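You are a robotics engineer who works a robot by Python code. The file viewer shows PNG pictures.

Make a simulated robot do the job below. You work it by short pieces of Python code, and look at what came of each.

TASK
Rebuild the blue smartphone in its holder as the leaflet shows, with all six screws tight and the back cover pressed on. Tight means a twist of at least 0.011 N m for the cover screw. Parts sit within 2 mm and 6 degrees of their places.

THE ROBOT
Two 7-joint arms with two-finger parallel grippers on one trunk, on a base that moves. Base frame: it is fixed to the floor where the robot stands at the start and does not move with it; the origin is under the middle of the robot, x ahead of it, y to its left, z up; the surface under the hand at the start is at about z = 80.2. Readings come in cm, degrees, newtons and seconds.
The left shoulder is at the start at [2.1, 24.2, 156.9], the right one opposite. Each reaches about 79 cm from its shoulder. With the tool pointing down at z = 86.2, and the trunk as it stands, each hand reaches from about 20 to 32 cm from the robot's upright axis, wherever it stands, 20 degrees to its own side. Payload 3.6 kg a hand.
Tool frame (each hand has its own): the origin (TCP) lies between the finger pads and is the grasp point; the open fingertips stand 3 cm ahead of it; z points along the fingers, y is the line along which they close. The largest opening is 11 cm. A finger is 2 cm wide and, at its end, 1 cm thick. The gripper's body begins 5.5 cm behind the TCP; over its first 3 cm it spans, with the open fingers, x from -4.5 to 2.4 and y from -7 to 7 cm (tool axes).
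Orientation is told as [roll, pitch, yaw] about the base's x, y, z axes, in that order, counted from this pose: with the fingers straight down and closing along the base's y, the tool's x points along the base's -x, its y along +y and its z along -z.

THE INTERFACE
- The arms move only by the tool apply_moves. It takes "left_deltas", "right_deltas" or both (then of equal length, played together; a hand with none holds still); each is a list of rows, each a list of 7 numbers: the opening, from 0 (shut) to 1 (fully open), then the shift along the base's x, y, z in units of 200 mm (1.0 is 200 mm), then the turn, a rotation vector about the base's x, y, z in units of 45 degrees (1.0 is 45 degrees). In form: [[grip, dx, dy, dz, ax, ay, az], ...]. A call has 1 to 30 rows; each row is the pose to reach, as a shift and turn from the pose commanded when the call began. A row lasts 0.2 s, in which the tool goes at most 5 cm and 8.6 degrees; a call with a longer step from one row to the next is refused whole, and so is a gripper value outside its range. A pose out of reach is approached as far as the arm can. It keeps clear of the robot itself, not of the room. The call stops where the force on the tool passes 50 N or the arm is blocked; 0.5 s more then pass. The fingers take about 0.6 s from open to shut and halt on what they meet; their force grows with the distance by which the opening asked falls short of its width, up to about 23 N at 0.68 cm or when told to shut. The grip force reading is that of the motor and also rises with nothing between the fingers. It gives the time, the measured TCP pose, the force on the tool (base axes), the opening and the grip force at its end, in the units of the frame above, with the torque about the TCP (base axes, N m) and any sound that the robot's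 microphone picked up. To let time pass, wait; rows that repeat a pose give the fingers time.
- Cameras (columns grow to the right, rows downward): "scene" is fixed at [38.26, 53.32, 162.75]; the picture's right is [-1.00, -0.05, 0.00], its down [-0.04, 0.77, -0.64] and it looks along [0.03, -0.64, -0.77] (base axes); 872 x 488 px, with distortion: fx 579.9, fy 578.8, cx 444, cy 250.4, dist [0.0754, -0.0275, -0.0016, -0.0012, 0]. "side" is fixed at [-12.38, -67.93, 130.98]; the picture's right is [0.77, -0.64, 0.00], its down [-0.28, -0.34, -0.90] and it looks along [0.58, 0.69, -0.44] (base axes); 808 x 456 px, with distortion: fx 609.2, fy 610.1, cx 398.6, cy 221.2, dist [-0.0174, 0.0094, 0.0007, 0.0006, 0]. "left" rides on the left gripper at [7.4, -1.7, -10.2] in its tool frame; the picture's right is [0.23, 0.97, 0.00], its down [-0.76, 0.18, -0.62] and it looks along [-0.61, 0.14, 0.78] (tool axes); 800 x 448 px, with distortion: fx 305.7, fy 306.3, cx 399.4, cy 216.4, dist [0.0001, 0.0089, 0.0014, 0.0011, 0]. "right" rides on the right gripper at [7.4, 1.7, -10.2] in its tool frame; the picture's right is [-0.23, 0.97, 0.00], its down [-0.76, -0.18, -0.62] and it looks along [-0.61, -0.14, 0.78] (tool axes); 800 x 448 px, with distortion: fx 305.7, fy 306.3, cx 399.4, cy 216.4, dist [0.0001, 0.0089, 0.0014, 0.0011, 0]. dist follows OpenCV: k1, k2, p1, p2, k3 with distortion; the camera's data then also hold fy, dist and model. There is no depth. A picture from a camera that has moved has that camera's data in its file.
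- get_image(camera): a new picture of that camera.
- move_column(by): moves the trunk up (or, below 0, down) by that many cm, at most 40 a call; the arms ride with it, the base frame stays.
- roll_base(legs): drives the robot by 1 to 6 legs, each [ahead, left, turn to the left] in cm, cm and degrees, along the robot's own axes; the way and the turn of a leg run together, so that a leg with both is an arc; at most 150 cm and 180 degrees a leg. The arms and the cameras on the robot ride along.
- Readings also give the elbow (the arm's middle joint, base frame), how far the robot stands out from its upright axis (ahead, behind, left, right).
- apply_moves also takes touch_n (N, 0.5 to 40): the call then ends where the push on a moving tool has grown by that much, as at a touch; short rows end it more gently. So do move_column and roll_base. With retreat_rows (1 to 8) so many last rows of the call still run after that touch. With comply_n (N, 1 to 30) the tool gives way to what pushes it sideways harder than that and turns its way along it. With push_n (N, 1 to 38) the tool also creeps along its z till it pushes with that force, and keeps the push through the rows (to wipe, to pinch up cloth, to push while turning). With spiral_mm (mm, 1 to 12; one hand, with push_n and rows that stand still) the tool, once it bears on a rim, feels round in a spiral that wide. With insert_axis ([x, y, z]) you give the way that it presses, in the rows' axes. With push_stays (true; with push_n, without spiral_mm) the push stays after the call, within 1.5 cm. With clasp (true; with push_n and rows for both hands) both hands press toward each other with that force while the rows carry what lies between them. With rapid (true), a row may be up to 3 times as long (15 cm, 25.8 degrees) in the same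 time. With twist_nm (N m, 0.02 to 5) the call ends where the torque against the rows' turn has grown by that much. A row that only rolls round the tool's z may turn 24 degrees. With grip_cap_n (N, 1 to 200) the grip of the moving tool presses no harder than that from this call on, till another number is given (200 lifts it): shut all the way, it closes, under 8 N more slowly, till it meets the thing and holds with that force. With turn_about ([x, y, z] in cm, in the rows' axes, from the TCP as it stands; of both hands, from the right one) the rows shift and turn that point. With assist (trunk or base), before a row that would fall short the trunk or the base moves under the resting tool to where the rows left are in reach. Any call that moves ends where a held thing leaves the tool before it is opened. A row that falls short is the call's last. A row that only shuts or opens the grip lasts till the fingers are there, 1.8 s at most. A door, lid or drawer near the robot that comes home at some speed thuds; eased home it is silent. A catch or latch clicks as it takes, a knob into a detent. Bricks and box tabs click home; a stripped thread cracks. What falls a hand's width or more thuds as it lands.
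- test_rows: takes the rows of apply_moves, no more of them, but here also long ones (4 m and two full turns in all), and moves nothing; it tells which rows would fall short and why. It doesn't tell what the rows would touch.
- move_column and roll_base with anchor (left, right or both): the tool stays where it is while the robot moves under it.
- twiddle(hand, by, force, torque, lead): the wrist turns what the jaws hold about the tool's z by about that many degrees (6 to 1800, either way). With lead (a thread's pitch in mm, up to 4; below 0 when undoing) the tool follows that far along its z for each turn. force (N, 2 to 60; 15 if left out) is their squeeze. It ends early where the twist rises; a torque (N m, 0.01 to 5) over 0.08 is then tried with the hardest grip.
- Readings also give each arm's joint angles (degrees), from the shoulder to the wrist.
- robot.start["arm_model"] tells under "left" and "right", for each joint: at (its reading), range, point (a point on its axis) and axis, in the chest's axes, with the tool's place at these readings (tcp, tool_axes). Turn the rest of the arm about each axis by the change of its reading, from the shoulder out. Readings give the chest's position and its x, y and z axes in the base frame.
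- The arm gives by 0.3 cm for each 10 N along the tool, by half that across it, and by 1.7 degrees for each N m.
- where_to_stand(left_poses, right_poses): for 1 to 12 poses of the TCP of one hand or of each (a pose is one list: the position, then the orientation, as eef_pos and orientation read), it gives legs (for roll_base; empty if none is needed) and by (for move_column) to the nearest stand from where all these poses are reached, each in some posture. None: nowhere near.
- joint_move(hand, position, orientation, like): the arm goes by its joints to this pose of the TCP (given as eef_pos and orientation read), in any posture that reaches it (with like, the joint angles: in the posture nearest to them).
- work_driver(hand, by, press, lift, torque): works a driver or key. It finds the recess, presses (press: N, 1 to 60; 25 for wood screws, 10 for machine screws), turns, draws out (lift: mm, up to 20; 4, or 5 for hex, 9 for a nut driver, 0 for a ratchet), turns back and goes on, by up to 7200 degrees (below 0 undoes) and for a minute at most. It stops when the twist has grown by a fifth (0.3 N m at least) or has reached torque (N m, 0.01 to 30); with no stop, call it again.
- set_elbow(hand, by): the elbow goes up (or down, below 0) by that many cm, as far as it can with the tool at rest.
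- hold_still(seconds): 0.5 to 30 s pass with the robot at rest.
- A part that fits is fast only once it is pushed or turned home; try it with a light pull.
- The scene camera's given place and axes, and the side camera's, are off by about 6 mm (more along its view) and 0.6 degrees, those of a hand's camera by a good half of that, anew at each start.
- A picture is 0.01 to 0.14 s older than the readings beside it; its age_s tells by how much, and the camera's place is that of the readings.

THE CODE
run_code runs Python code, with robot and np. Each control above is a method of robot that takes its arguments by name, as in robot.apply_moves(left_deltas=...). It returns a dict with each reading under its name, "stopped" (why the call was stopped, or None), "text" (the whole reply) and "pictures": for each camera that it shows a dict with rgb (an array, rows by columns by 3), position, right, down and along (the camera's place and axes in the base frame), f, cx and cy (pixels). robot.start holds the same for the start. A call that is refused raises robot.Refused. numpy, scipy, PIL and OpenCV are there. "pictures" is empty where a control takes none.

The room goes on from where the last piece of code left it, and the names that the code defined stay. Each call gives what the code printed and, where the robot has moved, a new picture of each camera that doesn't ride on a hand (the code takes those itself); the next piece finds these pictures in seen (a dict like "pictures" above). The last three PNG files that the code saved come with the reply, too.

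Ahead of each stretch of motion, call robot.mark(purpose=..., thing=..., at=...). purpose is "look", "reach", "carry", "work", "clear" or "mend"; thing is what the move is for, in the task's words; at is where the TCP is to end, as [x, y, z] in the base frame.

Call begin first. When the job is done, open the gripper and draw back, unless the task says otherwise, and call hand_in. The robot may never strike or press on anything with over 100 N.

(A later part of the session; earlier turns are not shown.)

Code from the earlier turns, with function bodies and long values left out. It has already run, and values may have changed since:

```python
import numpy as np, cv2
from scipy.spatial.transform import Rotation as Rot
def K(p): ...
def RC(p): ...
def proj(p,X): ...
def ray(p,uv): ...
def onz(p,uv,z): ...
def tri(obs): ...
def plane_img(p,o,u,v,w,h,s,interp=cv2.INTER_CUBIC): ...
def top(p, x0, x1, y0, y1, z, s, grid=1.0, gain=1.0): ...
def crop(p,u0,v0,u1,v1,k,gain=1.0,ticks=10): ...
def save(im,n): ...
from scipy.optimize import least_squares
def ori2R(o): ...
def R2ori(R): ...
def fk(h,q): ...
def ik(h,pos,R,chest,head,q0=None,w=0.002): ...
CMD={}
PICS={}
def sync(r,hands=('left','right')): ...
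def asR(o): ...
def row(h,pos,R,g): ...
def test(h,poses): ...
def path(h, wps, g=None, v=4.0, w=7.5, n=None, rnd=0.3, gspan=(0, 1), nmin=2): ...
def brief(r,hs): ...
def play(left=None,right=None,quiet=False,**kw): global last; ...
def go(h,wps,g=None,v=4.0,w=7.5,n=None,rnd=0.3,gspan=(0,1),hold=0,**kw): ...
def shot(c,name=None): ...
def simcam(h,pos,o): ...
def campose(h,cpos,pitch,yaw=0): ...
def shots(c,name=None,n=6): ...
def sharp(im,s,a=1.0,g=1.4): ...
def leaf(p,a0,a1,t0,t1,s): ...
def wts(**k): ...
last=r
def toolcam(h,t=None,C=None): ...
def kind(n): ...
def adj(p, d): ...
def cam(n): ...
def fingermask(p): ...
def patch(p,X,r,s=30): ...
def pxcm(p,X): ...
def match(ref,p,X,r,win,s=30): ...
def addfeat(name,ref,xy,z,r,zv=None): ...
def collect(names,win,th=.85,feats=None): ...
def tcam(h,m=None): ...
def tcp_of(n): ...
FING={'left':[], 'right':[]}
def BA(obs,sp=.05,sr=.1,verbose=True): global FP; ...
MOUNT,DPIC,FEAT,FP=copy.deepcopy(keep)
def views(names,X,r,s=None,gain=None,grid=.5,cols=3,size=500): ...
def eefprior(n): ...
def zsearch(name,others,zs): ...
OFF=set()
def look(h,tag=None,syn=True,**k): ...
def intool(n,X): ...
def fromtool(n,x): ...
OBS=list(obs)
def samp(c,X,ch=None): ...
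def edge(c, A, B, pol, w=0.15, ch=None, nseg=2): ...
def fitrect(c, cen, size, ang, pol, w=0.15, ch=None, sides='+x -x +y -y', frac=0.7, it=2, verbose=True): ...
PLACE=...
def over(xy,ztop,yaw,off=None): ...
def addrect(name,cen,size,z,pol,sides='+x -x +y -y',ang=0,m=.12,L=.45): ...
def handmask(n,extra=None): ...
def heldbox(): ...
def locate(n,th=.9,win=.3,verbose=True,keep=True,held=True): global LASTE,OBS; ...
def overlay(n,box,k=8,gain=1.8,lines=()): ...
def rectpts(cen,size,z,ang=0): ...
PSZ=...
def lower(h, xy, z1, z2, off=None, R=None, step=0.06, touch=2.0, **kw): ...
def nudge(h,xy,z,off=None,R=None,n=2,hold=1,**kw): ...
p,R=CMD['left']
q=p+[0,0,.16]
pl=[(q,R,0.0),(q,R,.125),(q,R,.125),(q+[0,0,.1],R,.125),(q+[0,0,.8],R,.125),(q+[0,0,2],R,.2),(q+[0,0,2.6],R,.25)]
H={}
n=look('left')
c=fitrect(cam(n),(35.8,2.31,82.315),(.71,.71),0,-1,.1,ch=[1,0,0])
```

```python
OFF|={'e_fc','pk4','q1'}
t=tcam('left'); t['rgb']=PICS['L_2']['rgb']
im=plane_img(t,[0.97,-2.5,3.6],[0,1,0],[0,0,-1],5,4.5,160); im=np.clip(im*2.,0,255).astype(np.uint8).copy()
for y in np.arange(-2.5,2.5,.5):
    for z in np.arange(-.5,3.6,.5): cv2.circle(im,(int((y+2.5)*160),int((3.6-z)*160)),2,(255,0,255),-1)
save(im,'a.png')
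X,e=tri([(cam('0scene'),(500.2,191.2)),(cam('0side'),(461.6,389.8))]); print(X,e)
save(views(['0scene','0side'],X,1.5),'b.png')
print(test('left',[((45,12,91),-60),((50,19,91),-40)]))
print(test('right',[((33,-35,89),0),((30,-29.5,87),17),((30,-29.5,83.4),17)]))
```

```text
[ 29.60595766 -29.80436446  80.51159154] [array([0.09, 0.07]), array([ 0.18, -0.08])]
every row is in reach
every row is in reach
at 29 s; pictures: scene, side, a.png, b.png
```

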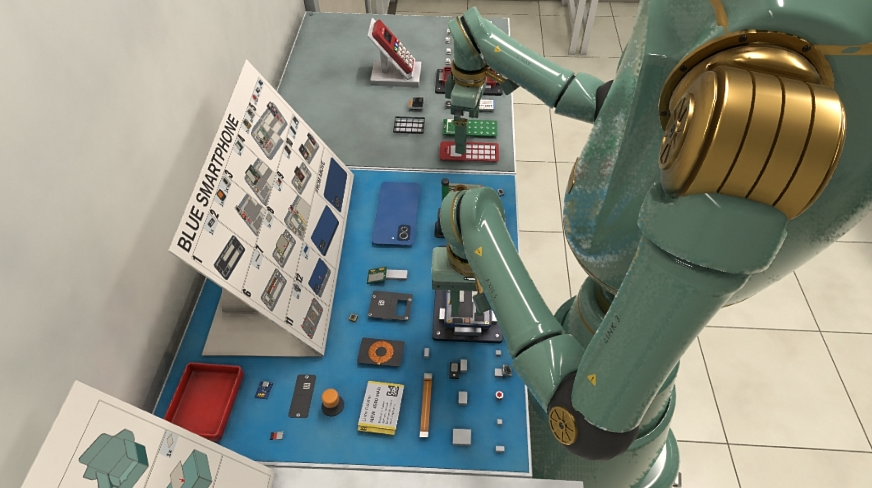

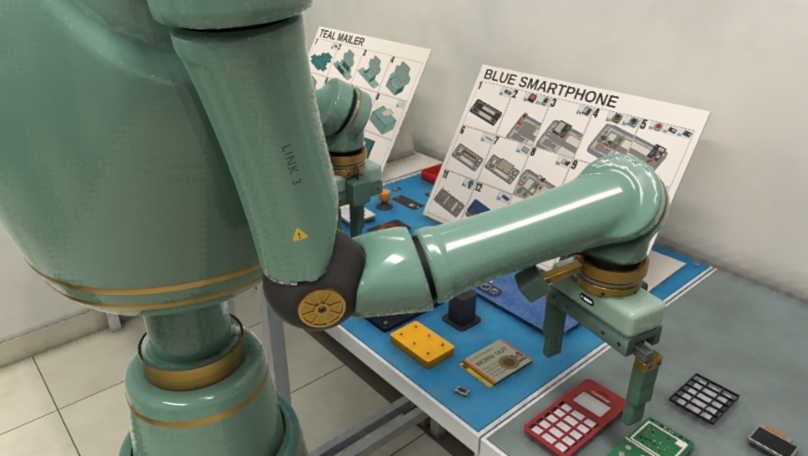

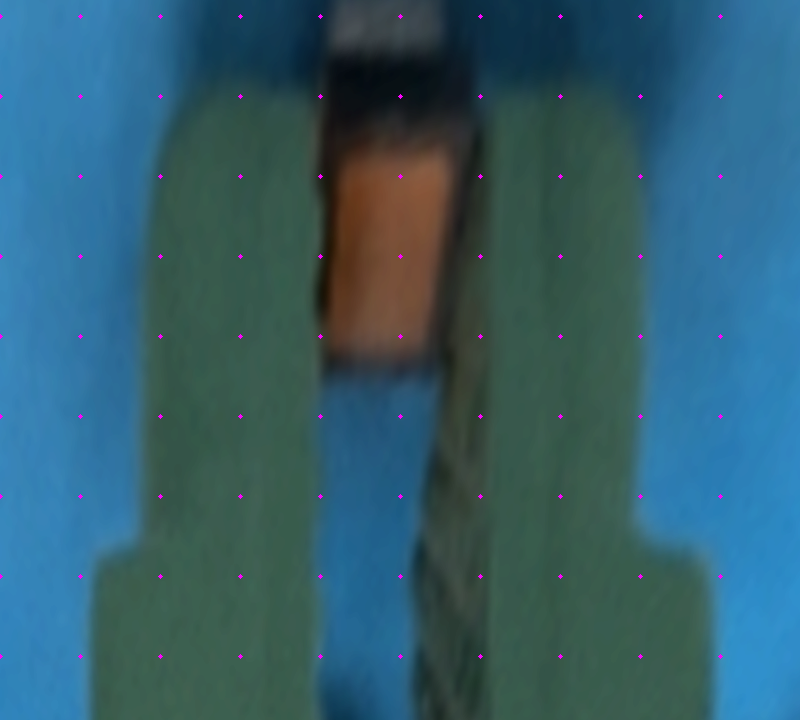

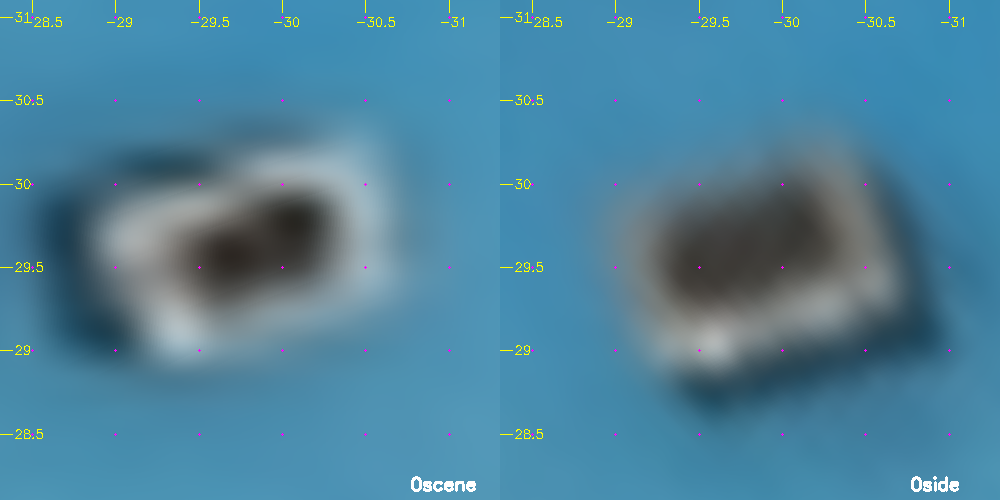

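```python
print('driver top',tri([(cam('0side'),(465,237.5)),(cam('L2'),(182,166)),(cam('0right'),(539.5,104))]))
sync(last,['right'])
robot.mark(purpose='reach',thing='earpiece',at=[29.15,-29.95,83.35])
pl=path('left',[((38,6,90.5),-80),((50,18,91),-30)],g=0.3)
pr=path('right',[((31,-33,88),8),((29.15,-29.95,86),17)],g=0.23,n=len(pl)-1)
play(left=pl+[pl[-1]],right=pr)
nL=look('left'); n=look('right')
save(crop(PICS[n],150,0,650,280,3,ticks=20),'a.png')
save(crop(PICS[nL],150,0,650,280,3,gain=1.6,ticks=20),'b.png')
a=[crop(PICS['0right'],255,160,315,230,8),crop(PICS['R2'],255,160,315,230,8),crop(PICS[n],340,145,400,215,8)]
b=[crop(PICS['0right'],500,110,560,180,8),crop(PICS['R2'],500,110,560,180,8),crop(PICS[n],405,130,465,200,8)]
save(np.vstack([np.hstack(a),np.hstack(b)]),'c.png')
tc=tcam('right')
for g in (11.01,last['right_finger_gap']):
    print(g,[np.round(proj(tc,[x*FP[0],s*(g/2+FP[1]),3]),1).tolist() for s in(-1,1) for x in (1,-1)])
```

```text
driver top (array([ 40.48012581, -19.08401918,  92.95855731]), [array([ 0.19, -0.14]), array([0.39, 0.54]), array([-0.09, -0.77])])
  left t 31.9 pos [49.81, 17.92, 90.96] ori [-0.4, 0.2, -29.7] F [-0.1, 0.7, 0.0] gap 3.35 gF 0.1 q [10, 34, -18, 105, 78, -124, 49]
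  right t 31.9 pos [29.09, -29.93, 86.05] ori [0.2, -0.2, 16.7] F [-0.2, -0.1, -0.9] gap 2.53 gF 0.0 q [-14, -3, -5, 116, 133, 124, 111]
  >> left joints allow a turn about the tool's z of: [220.0, -150.0]
  >> right joints allow a turn about the tool's z of: [0.0, -320.0]
L_10 TCP [49.891 17.97  91.053] [-0.35, 0.16, -29.73] read [49.81 17.92 90.96] cmd [50. 18. 91.] feat 13  med 0.23 max 0.65
R_11 TCP [ 29.121 -29.944  86.061] [0.1, -0.22, 16.72] read [ 29.09 -29.93  86.05] cmd [ 29.15 -29.95  86.  ] feat 0 
11.01 [[289.6, 172.8], [305.7, 203.4], [521.0, 121.8], [520.5, 159.8]]
2.53 [[371.4, 154.7], [382.0, 187.9], [427.1, 142.4], [433.8, 177.3]]
at 32 s; pictures: scene, side, a.png, b.png, c.png
```

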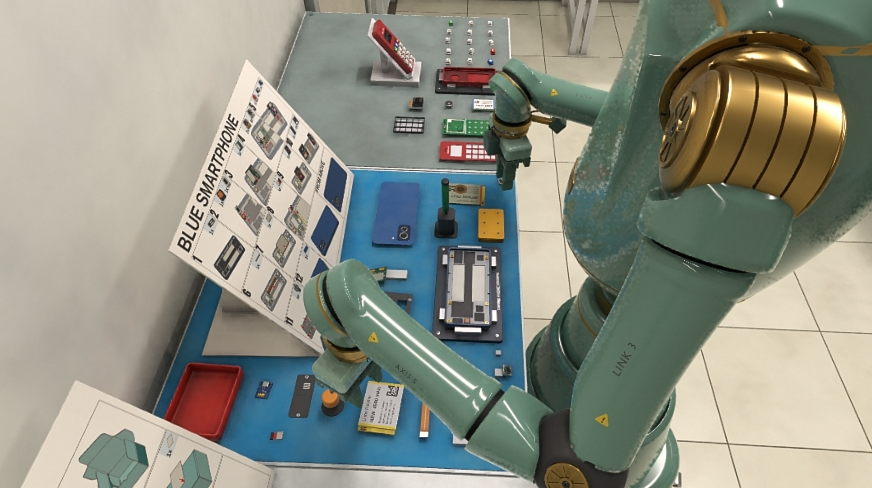

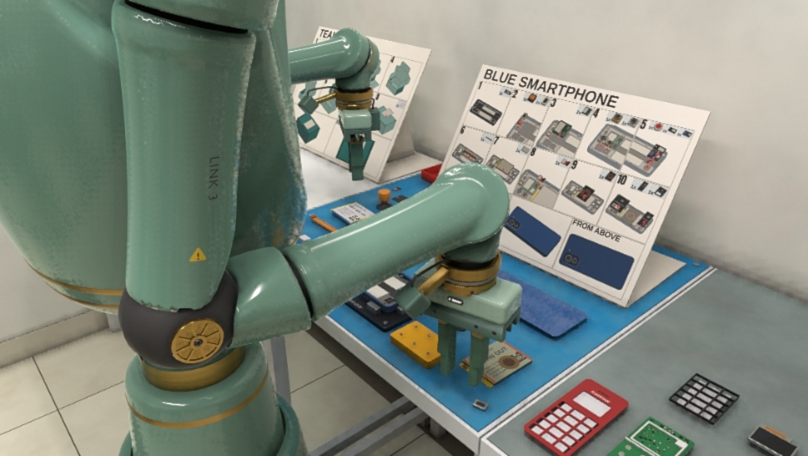

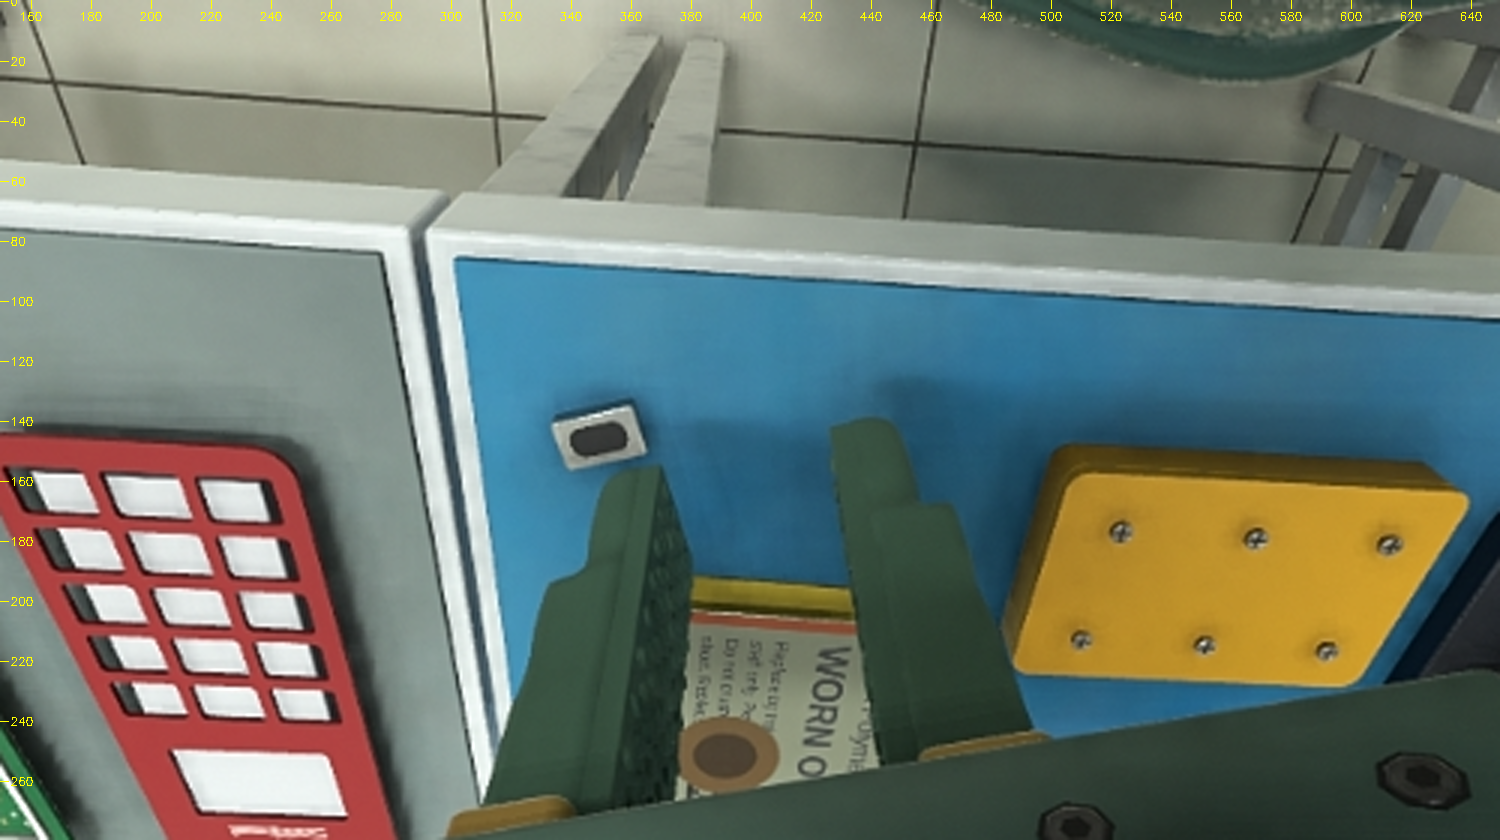

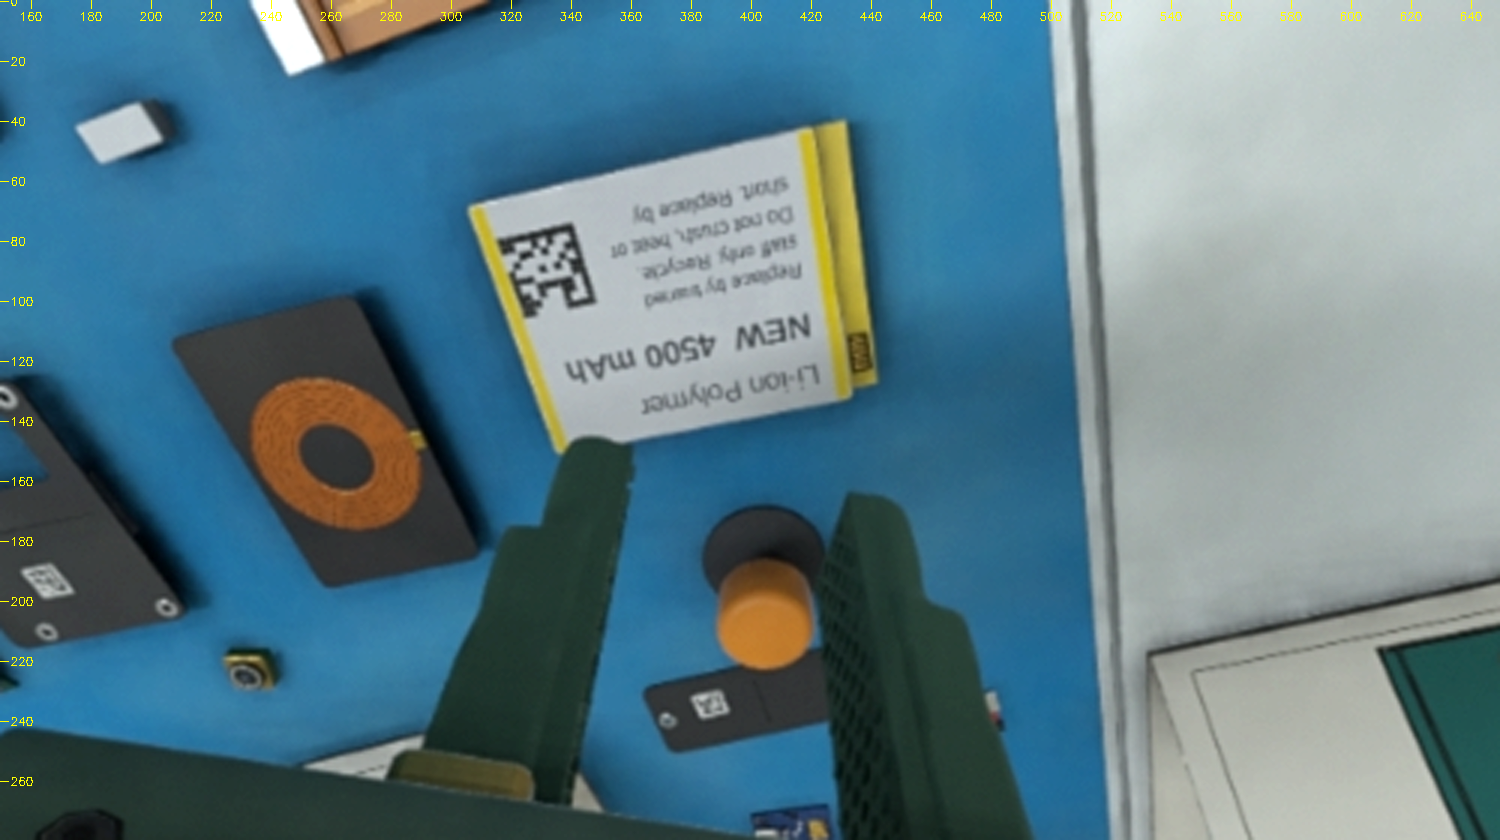

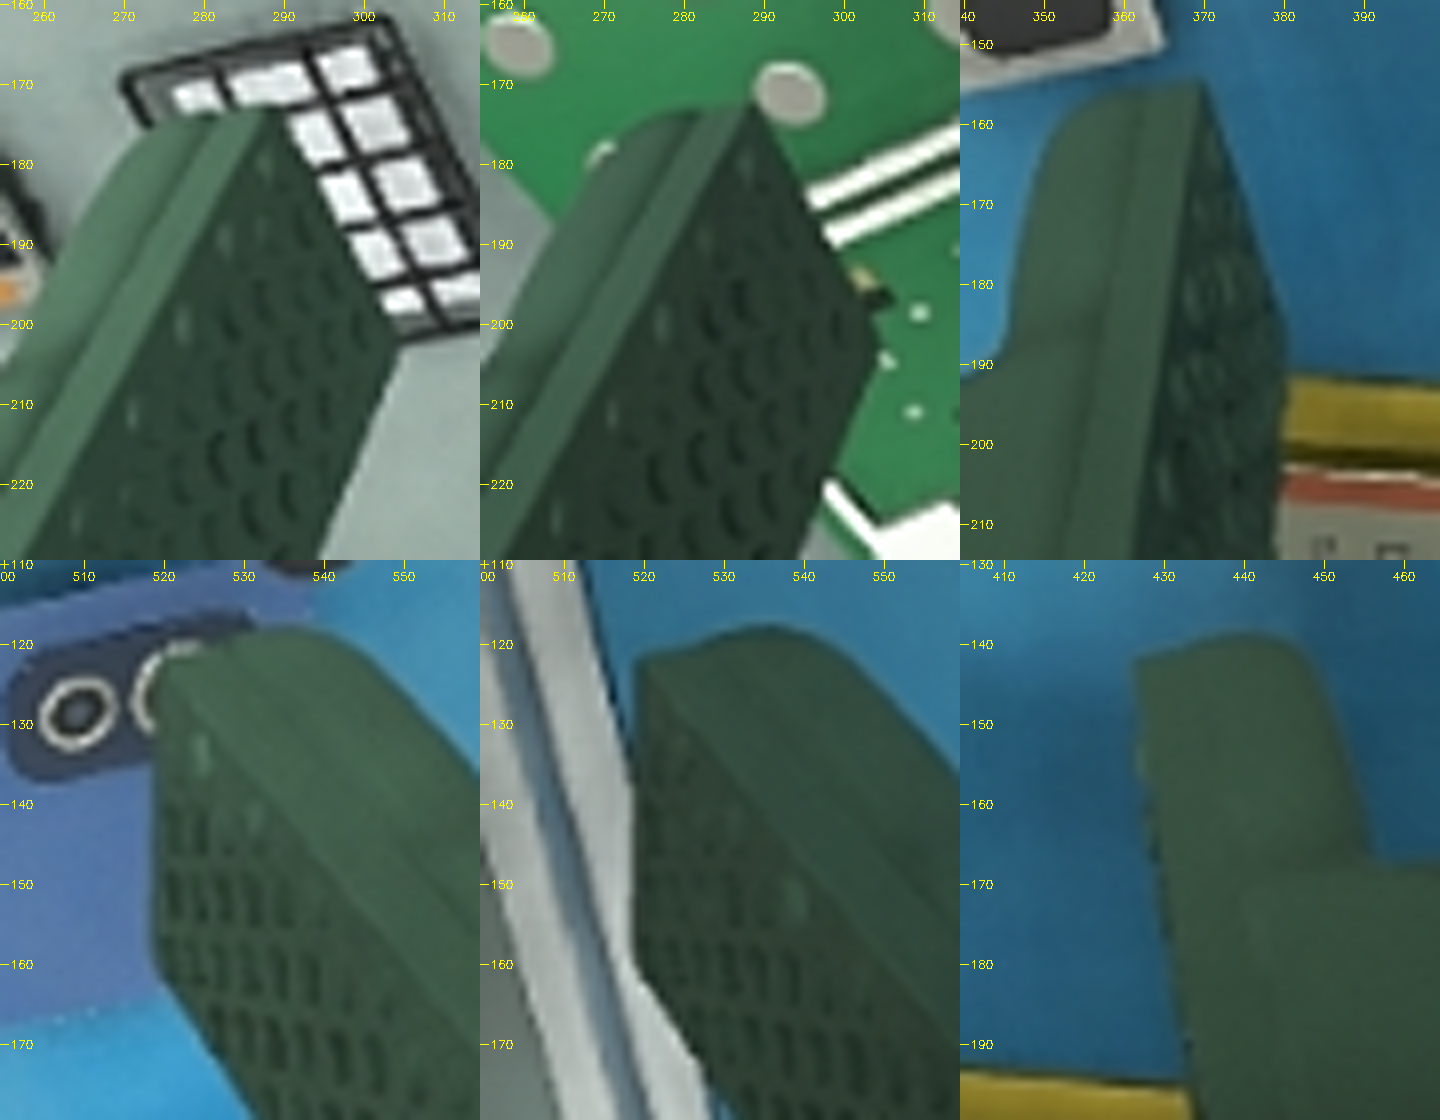

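```python
PICS['S2']=shots('scene','S2',2); PICS['D2']=shots('side','D2',2)
save(np.vstack([np.hstack([crop(PICS['0side'],380,300,540,420,4),crop(PICS['D2'],380,300,540,420,4)])]),'a.png')
FING['right']=[(11.01,1,-1,288.6,172.3),(11.01,-1,-1,304.6,203),(11.01,1,1,519,122),(11.01,-1,1,518.5,160),(2.53,1,-1,369.8,154.3),(2.53,-1,-1,380.5,187.5),(2.53,1,1,426,142)]
nR=n
for nm,uv in dict(s1=(523.2,177),s2=(568.3,179.3),s3=(612.8,181.3),s4=(510,213),s5=(551,215),s6=(591.8,217)).items():
    FEAT[nm]=dict(ref=nR,uv=np.array(uv),X=onz(cam(nR),uv,81.45),r=.45)
FEAT['wornR']=dict(ref=nR,uv=np.array([392,251.]),X=onz(cam(nR),(392,251),80.56),r=1.0)
FEAT['corner']=dict(ref=nR,uv=np.array([301.,85.5]),X=onz(cam(nR),(301,85.5),80.2),r=1.0)
for k in ('s1','s2','s3','s4','s5','s6','wornR','corner'): print(k,FEAT[k]['X'].round(2))
o=collect(['L2','L3','0right','R1','R2','0scene','0side',nR],.35,.8,feats=('s1','s2','s3','s4','s5','s6','wornR','corner','ys1','ys2','ys3'))
print([(a[0],a[1]) for a in o])
save(views([nR,'D2'],onz(cam(nR),(349.5,146),80.51),1.5),'b.png')
```

```text
s1 [ 30.34 -23.04  81.45]
s2 [ 30.34 -20.43  81.45]
s3 [ 30.33 -17.85  81.45]
s4 [ 32.92 -23.05  81.45]
s5 [ 32.93 -20.46  81.45]
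s6 [ 32.95 -17.86  81.45]
wornR [ 37.5  -30.15  80.56]
corner [ 26.44 -35.23  80.2 ]
[('L2', 'ys1'), ('L3', 'ys1'), ('0scene', 'ys1'), ('0side', 'ys1'), ('L2', 'ys2'), ('L3', 'ys2'), ('0side', 'ys2'), ('L2', 'ys3'), ('L3', 'ys3'), ('0side', 'ys3'), ('R_11', 's1'), ('0side', 's1'), ('R_11', 's2'), ('0side', 's2'), ('R_11', 's3'), ('0side', 's3'), ('R_11', 's4'), ('0side', 's4'), ('R_11', 's5'), ('0side', 's5'), ('R_11', 's6'), ('0side', 's6'), ('R_11', 'wornR'), ('L2', 'wornR'), ('0right', 'wornR'), ('R1', 'wornR'), ('R2', 'wornR'), ('0scene', 'wornR'), ('0side', 'wornR'), ('R_11', 'corner'), ('0scene', 'corner'), ('0side', 'corner')]
at 32 s; pictures: a.png, b.png
```

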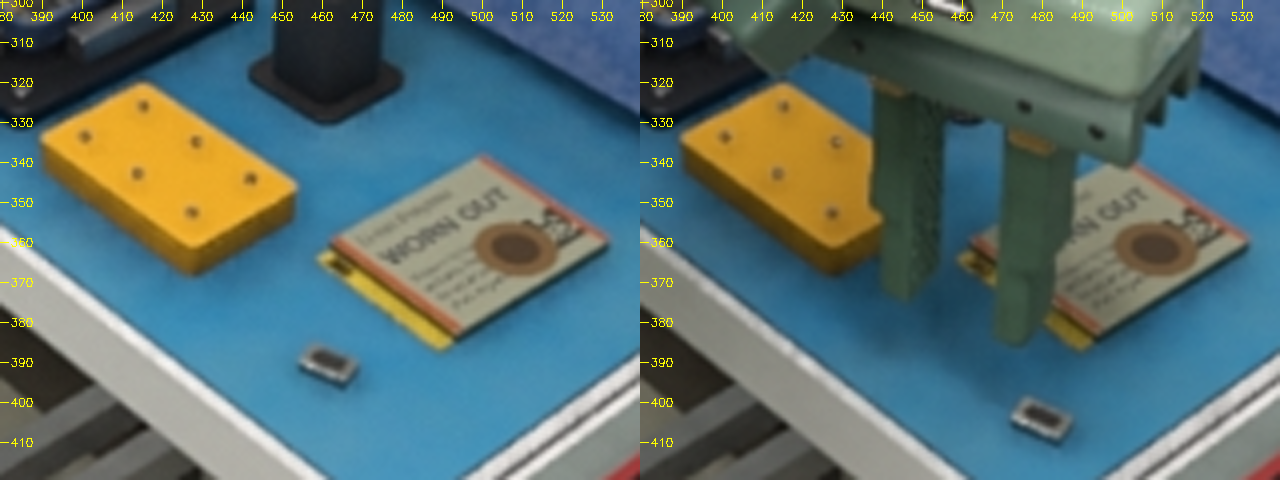

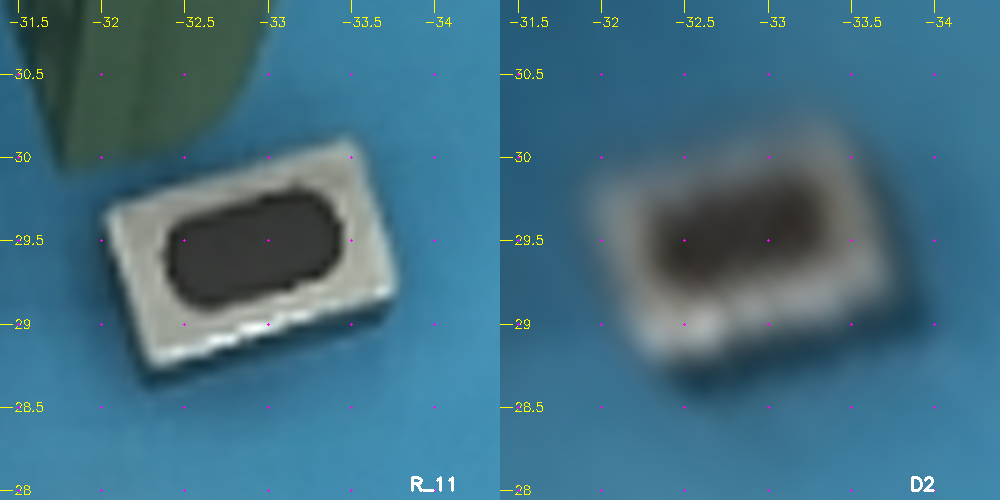

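```python
lib9=r'''
def miniBA(obs,hand,pics,feats,verbose=True):
    k=6 if hand else 0
    x0=np.concatenate([MOUNT[hand] if hand else np.zeros(0)]+[DPIC.get(n,np.zeros(6)) for n in pics]+[FEAT[f]['X'] for f in feats])
    ib={n:k+6*i for i,n in enumerate(pics)}; ic={f:k+6*len(pics)+3*i for i,f in enumerate(feats)}
    by={}
    for n,f,uv in obs:
        if f in FEAT and (n in pics or f in feats): by.setdefault(n,[]).append((f,uv))
    for n in by: PICS[n]['M']=Rot.from_matrix(RC(PICS[n])).as_matrix()
    pr={n:(eefprior(n)/2 if 'eef' in PICS[n] else np.zeros(6)) for n in pics}; fixed={n:cam(n) for n in by if n not in pics}; X0={f:FEAT[f]['X'].copy() for f in feats}
    def res(x,split=False):
        out=[]; d={}
        for n,l in by.items():
            c=fixed[n] if n in fixed else adj(PICS[n],(x[:6] if kind(n)==hand else MOUNT[kind(n)])+x[ib[n]:ib[n]+6])
            e=proj(c,np.array([x[ic[f]:ic[f]+3] if f in ic else FEAT[f]['X'] for f,_ in l]))-np.array([u for _,u in l]); d[n]=e
            a=np.linalg.norm(e,axis=1,keepdims=True)/.3; out.append((e/.3*np.sqrt(np.log1p(a*a/2)*2/(a*a+1e-9))).ravel())
        if hand:
            F=np.array(FING[hand]); X=np.c_[F[:,1]*FP[0],F[:,2]*(F[:,0]/2+FP[1]),np.full(len(F),FP[2])]
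            e=proj(tcam(hand,x[:6]),X)-F[:,3:5]; d['f']=e; out.append(e.ravel()/.4); out.append(x[:6]/([.3]*3+[.35]*3))
        for n in pics: out.append((x[ib[n]:ib[n]+6]-pr[n])/([.045]*3+[.06]*3))
        for f in feats: out.append((x[ic[f]:ic[f]+3]-X0[f])/.5)
        return d if split else np.concatenate(out)
    s=least_squares(res,x0,max_nfev=30); x=s.x
    if hand: MOUNT[hand]=x[:6]
    for n in pics: DPIC[n]=x[ib[n]:ib[n]+6]
    for f in feats: FEAT[f]['X']=x[ic[f]:ic[f]+3]
    if verbose:
        if hand: print(hand,MOUNT[hand].round(3))
        for n,e in res(x,True).items(): print(' ',n,len(e),'med',np.median(np.linalg.norm(e,axis=1)).round(2),'max',np.linalg.norm(e,axis=1).max().round(2),DPIC.get(n,np.zeros(0)).round(3))
'''
open('lib9.py','w').write(lib9); exec(lib9)
ren=dict(ys1='s6',ys2='s5',ys3='s4')
o2=[(a,ren.get(f,f),uv) for a,f,uv in o]
seen_=set(); o2=[x for x in o2 if (x[0],x[1]) not in seen_ and not seen_.add((x[0],x[1]))]
OBS=[x for x in OBS if x[1] not in ren]+o2
for k in ren: FEAT.pop(k)
miniBA(OBS,'right',['0right','R1','R2',nR],['s1','s2','s3','s4','s5','s6','wornR','corner'])
for k in ('s1','s2','s3','s4','s5','s6','wornR','corner'): print(k,FEAT[k]['X'].round(2))
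CMD['right']=tcp_of(nR); print(CMD['right'][0],R2ori(CMD['right'][1]))
X=onz(cam(nR),(349.5,146),80.51)
c=fitrect(cam(nR),X,(.95,1.55),16,-1,.12,ch=[1,0,0]); print(tri([(cam(nR),proj(cam(nR),c[0])),(cam('D2'),(480.4,403.7))]))
save(top(cam(nR),29.3,34,-24.5,-16.5,81.45,170,gain=1.1),'a.png')
```

```text
right [-0.103  0.227 -0.024  0.092  0.089  0.114]
  0right 16 med 0.12 max 0.46 [-0.027 -0.038 -0.031  0.059  0.028 -0.012]
  R1 4 med 0.27 max 0.57 [-0.02   0.114  0.077 -0.042 -0.031  0.06 ]
  R2 2 med 0.1 max 0.16 [-0.018 -0.033  0.073  0.01  -0.036  0.027]
  L2 4 med 0.11 max 0.18 [-0.021  0.03  -0.009 -0.069 -0.051 -0.039]
  L3 3 med 0.03 max 0.13 [-0.044 -0.035 -0.064  0.032 -0.019  0.007]
  0scene 3 med 0.22 max 0.23 []
  0side 8 med 0.17 max 0.27 []
  R_11 8 med 0.08 max 0.19 [-0.001  0.048 -0.007  0.011  0.067  0.079]
  f 7 med 0.23 max 0.5 []
s1 [ 30.32 -23.02  81.63]
s2 [ 30.29 -20.46  81.67]
s3 [ 30.3  -17.87  81.63]
s4 [ 33.02 -22.94  81.46]
s5 [ 33.03 -20.35  81.46]
s6 [ 33.03 -17.74  81.46]
wornR [ 37.62 -30.06  80.58]
corner [ 26.62 -35.29  79.88]
[ 29.18212376 -29.94307663  86.10522352] [ 0.09784437 -0.25492355 16.71364381]
rect [ 29.534 -32.854  80.51 ] [0.993 1.589] 16.66 res 0.004
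(array([ 29.53789818, -32.85639694,  80.52145263]), [array([-0.06,  0.16]), array([-0.07,  0.04])])
at 32 s; pictures: a.png
```

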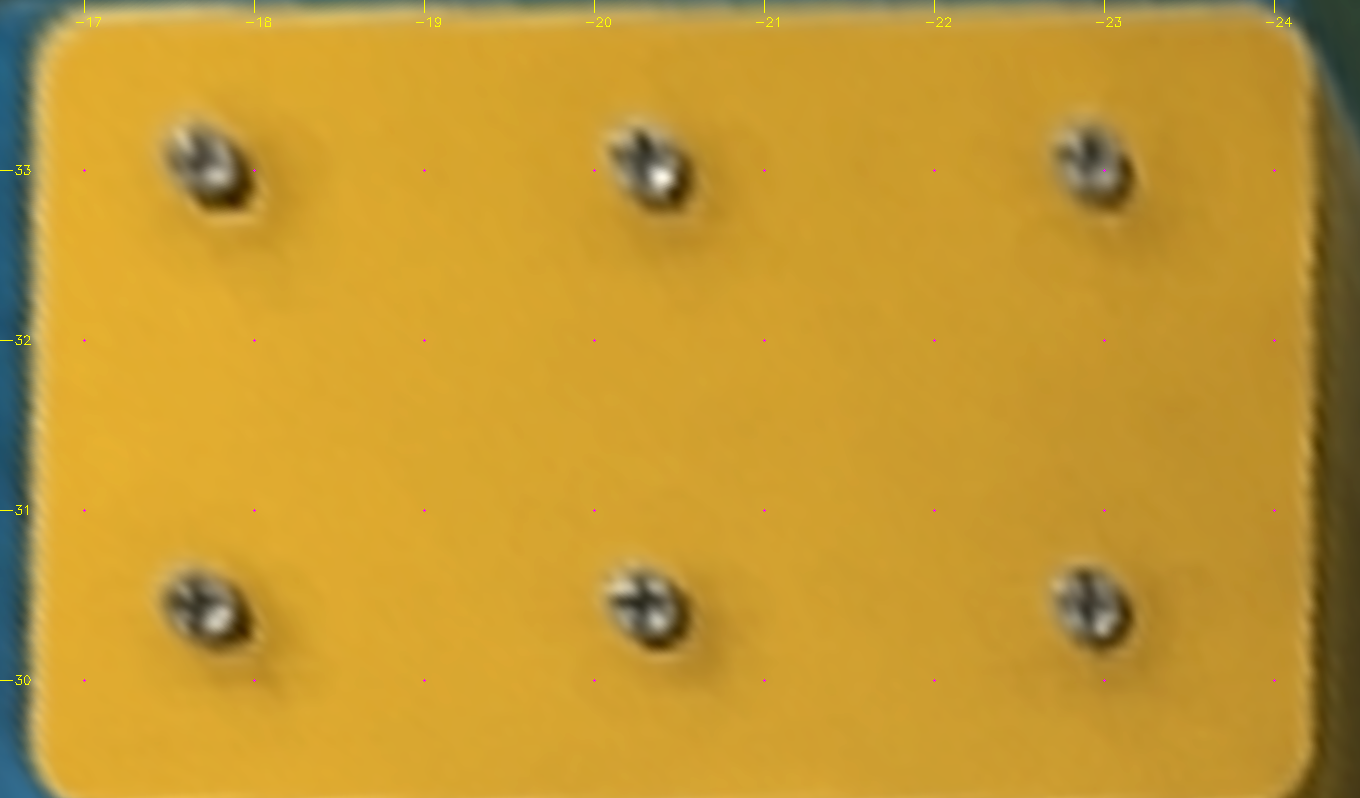

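```python
for k in ('s1','s2','s3'): FEAT[k]['X']=onz(cam(nR),FEAT[k]['uv'],81.46)
FEAT['corner']['X']=onz(cam(nR),FEAT['corner']['uv'],80.2)
EAR=np.array([29.535,-32.855,80.51]); R=asR(16.7); q=EAR-R@np.array([-.5,0,2.84])
robot.mark(purpose='reach',thing='earpiece',at=list(q))
go('right',[(q+[0,0,1.6],R),(q+[0,0,.04],R)],v=1.6,hold=1)
n=look('right')
c=fitrect(cam(n),onz(cam(n),proj(cam(n),EAR),80.51),(.95,1.55),16.7,-1,.15,ch=[1,0,0]); print(intool(n,c[0]))
save(crop(PICS[n],330,110,480,230,8),'a.png')
```

```text
right t 33.7 pos [29.09, -33.19, 83.42] ori [-0.3, -0.2, 17.0] F [-0.2, 0.7, -0.3] gap 2.53 gF 0.0 q [-13, -2, 0, 111, 139, 116, 111]
  >> right joints allow a turn about the tool's z of: [0.0, -310.0]
R_12 TCP [ 29.082 -33.026  83.355] [-0.21, -0.16, 17.08] read [ 29.09 -33.19  83.42] cmd [ 29.06 -33.    83.39] feat 1  med 0.32 max 0.32
rect [ 29.55  -32.803  80.51 ] [1.001 1.621] 16.08 res 0.005
[-0.50418952  0.08593459  2.84622144]
at 34 s; pictures: scene, side, a.png
```

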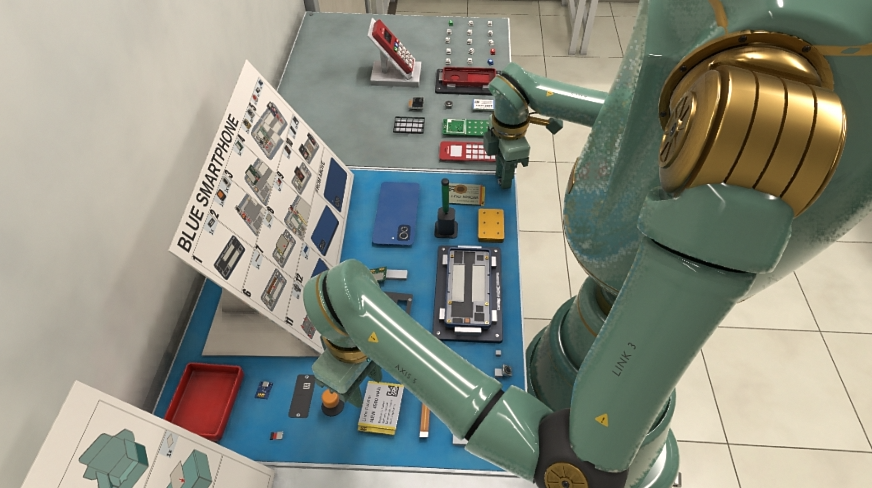

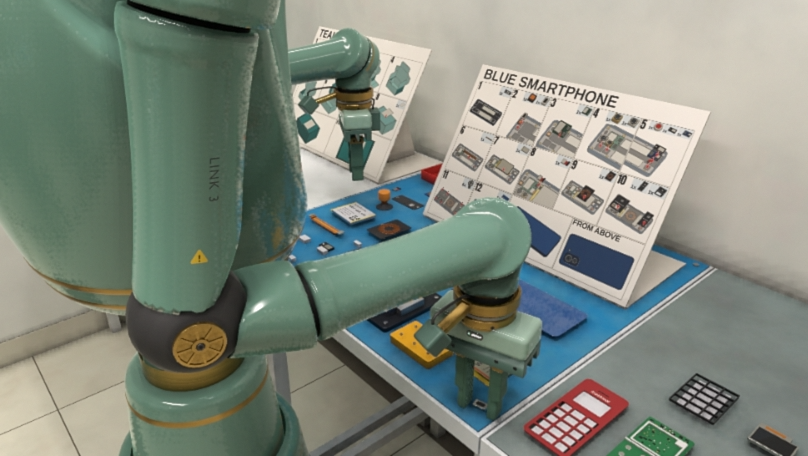

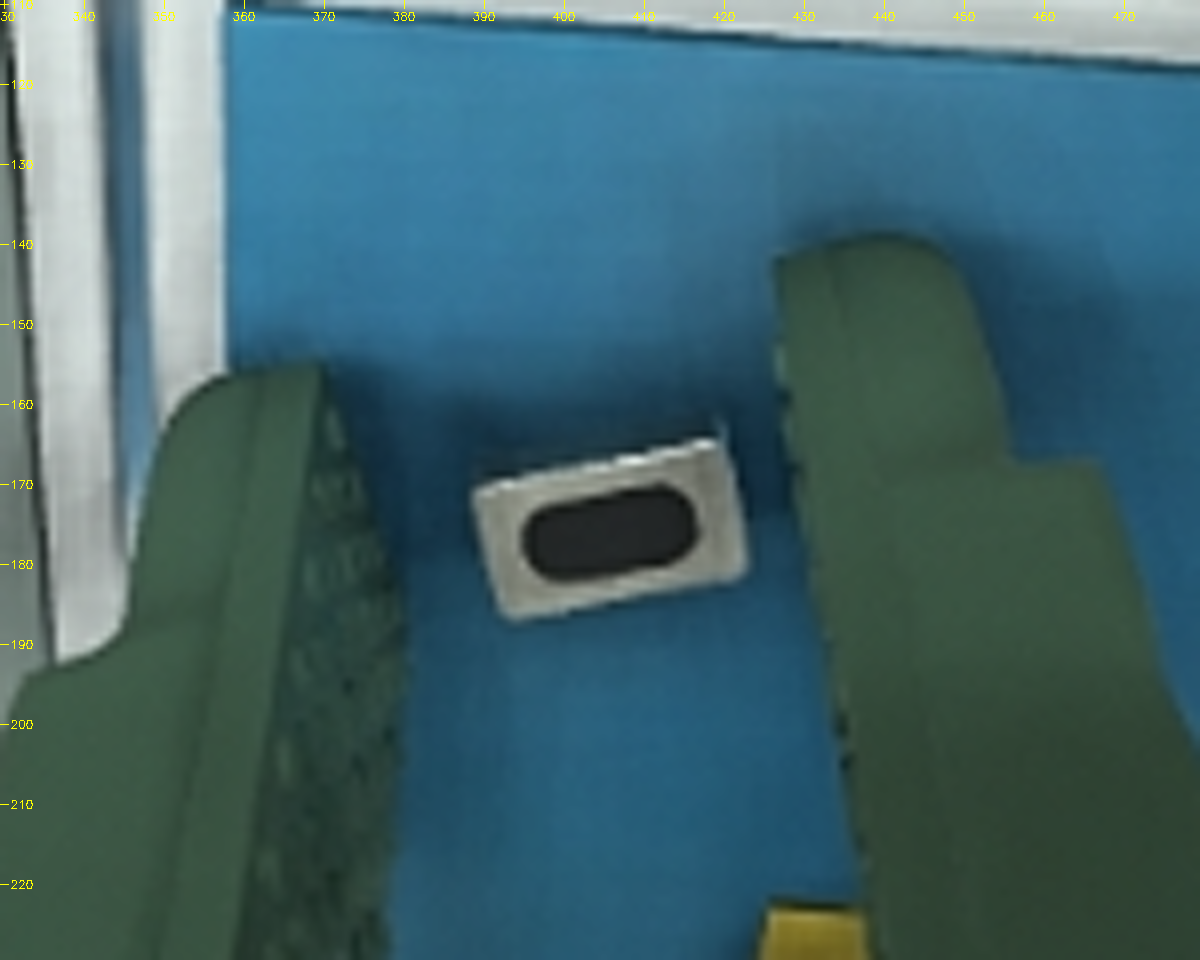

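```python
p,R=CMD['right']; q=p+R@np.array([0,.04,0])
play(right=[(q,R,0.0),(q,R,0.0)],grip_cap_n=8)
n=look('right')
X=fromtool(n,[-.5,0,2.845]); 
c=fitrect(cam(n),X,(.95,1.55),17,-1,.12,ch=[1,0,0]); print(intool(n,c[0]))
c=fitrect(cam(n),X,(.62,1.1),17,1,.1,frac=.3); print(intool(n,c[0]))
save(crop(PICS[n],330,110,480,230,8),'a.png')
print(test('right',[(q+[0,0,4],R),((31,-20,89.5),45),((36,-5,89),85),((37.4,1.8,86),90),((37.4,1.8,85.3),90)]))
```

```text
right t 35.0 pos [29.08, -33.16, 83.37] ori [-0.3, 0.2, 17.1] F [-0.9, 0.7, 1.6] gap 1.55 gF 6.8 q [-13, -2, 0, 110, 139, 116, 111]
  >> right joints allow a turn about the tool's z of: [0.0, -310.0]
R_13 TCP [ 29.058 -33.078  83.357] [-0.3, 0.14, 17.11] read [ 29.08 -33.16  83.37] cmd [ 29.07 -32.99  83.35] feat 1  med 2.53 max 2.53
rect [ 29.615 -33.013  80.511] [1.009 1.418] 17.04 res 0.007
[-0.55897316 -0.08672182  2.84531654]
rect [ 29.614 -32.931  80.511] [0.599 1.097] 14.9 res 0.002
[-0.581228   -0.00801976  2.8448504 ]
right hand would fall short: row 4, 5 (row 4: the arm would meet the robot's body; short by 2.6 cm and 2.0 degrees; another posture of the arm reaches the last pose; with assist the robot looks for a place from which the rows are in reach)
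at 35 s; pictures: scene, side, a.png
```

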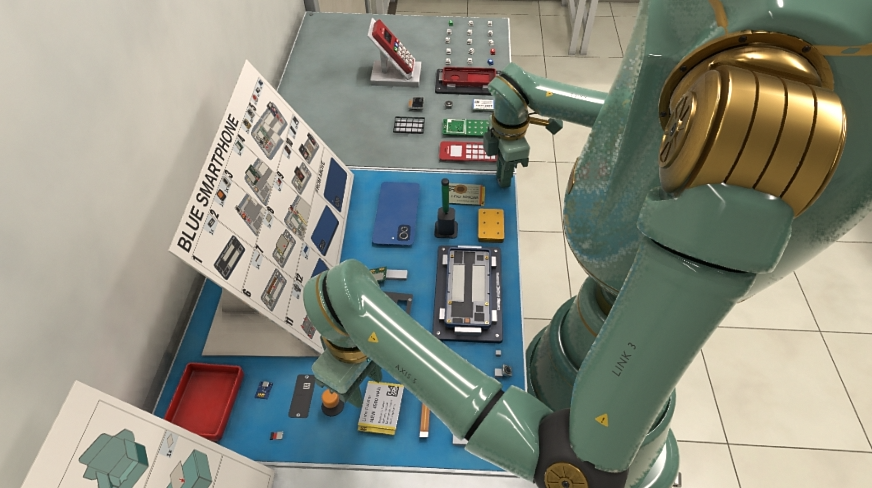

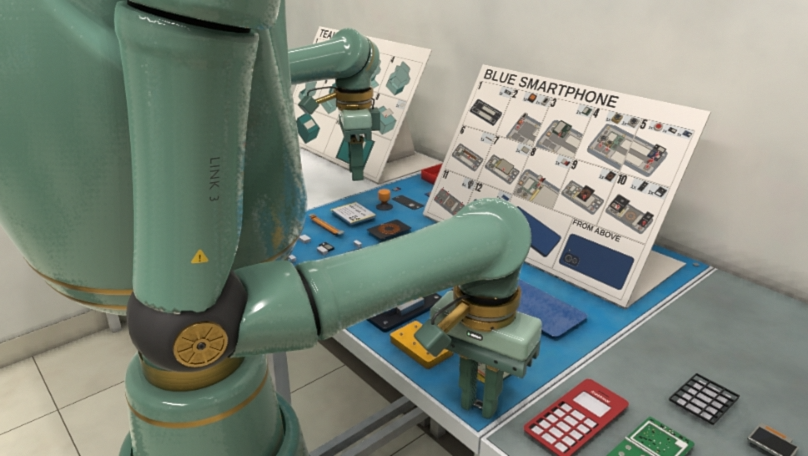

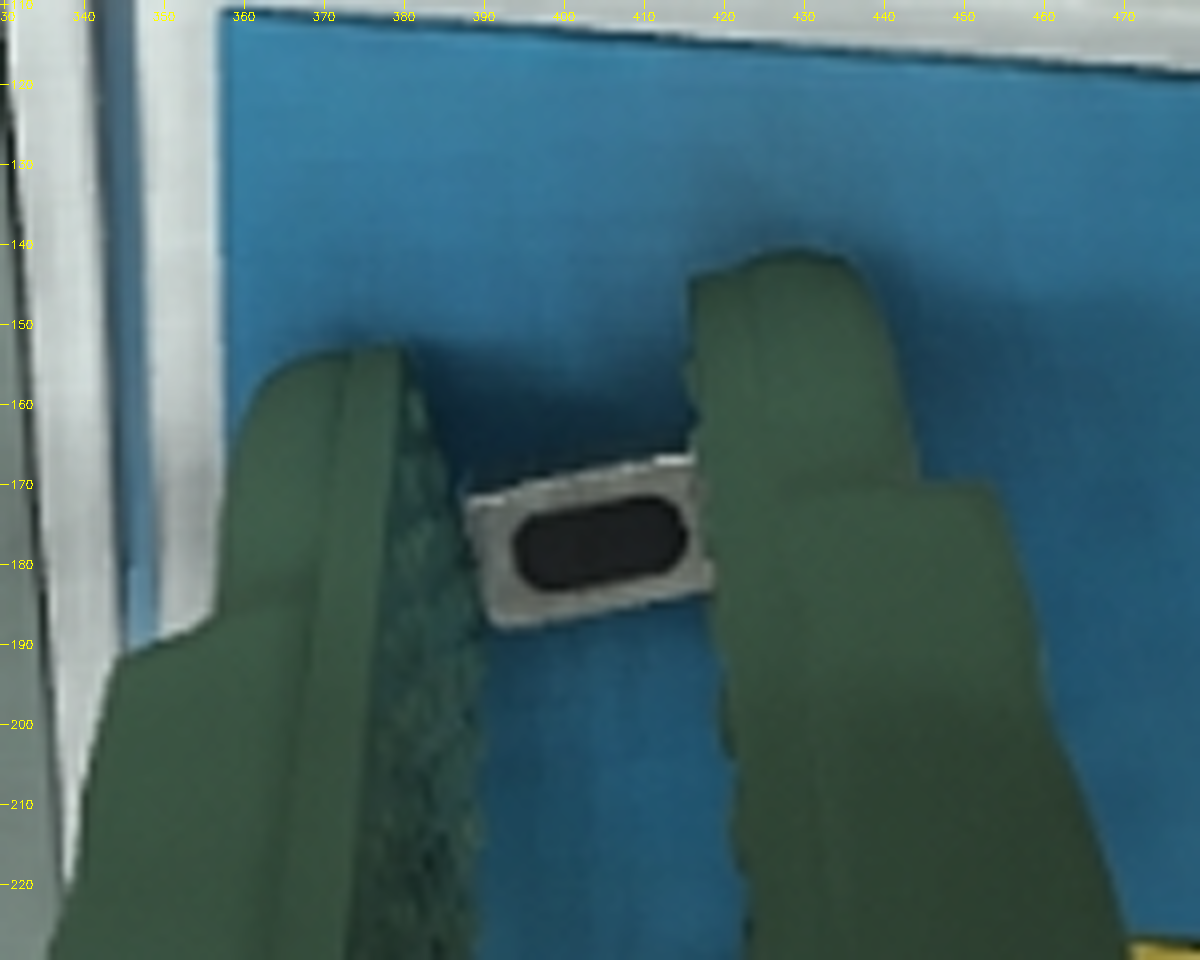

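```python
q=CMD['right'][0]
for w in ([(q+[0,0,4],17),((34,-24,94),60),((44,-8,90),90),((42,2,88),90),((37.4,1.8,86),90),((37.4,1.8,85.3),90)],
          [(q+[0,0,4],17),((31,-24,90),90),((34,-8,89),90),((37.4,1.8,88),90),((37.4,1.8,85.3),90)],
          [(q+[0,0,4],17),((31,-24,94),30),((37,-8,96),60),((37.4,1.8,95),90),((37.4,1.8,85.3),90)],
          [(q+[0,0,4],17),((37.4,1.8,90),90),((37.4,1.8,85.3),90)]):
    print(test('right',w))
wts(right_poses=[[37.4,1.8,85.3,0,0,90],[37.4,1.8,88,0,0,90],[52,-7.8,84,0,0,0],[52,-7.8,84,0,0,90]])
print(last['right_elbow'],last['chest position'])
```

```text
right hand would fall short: row 4, 5, 6 (row 4: the arm would meet the robot's body; short by 4.6 cm and 0.0 degrees; another posture of the arm reaches the last pose; with assist the robot looks for a place from which the rows are in reach)
right hand would fall short: row 4, 5 (row 4: the arm would meet the robot's body; short by 3.4 cm and 0.0 degrees; another posture of the arm reaches the last pose; with assist the robot looks for a place from which the rows are in reach)
right hand would fall short: row 5 (row 5: the arm would meet the robot's body; short by 4.7 cm and 0.0 degrees; another posture of the arm reaches the last pose; with assist the robot looks for a place from which the rows are in reach)
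right hand would fall short: row 2, 3 (row 2: the arm would meet the robot's body; short by 2.0 cm and 4.0 degrees; another posture of the arm reaches the last pose; with assist the robot looks for a place from which the rows are in reach)
{'right_poses': [[37.4, 1.8, 85.3, 0, 0, 90], [37.4, 1.8, 88, 0, 0, 90], [52, -7.8, 84, 0, 0, 0], [52, -7.8, 84, 0, 0, 90]]} 
   -> legs: [] by: -20.0
[0.87, -26.39, 102.97] [9.2, -4.63, 133.65]
at 35 s; pictures: scene, side
```

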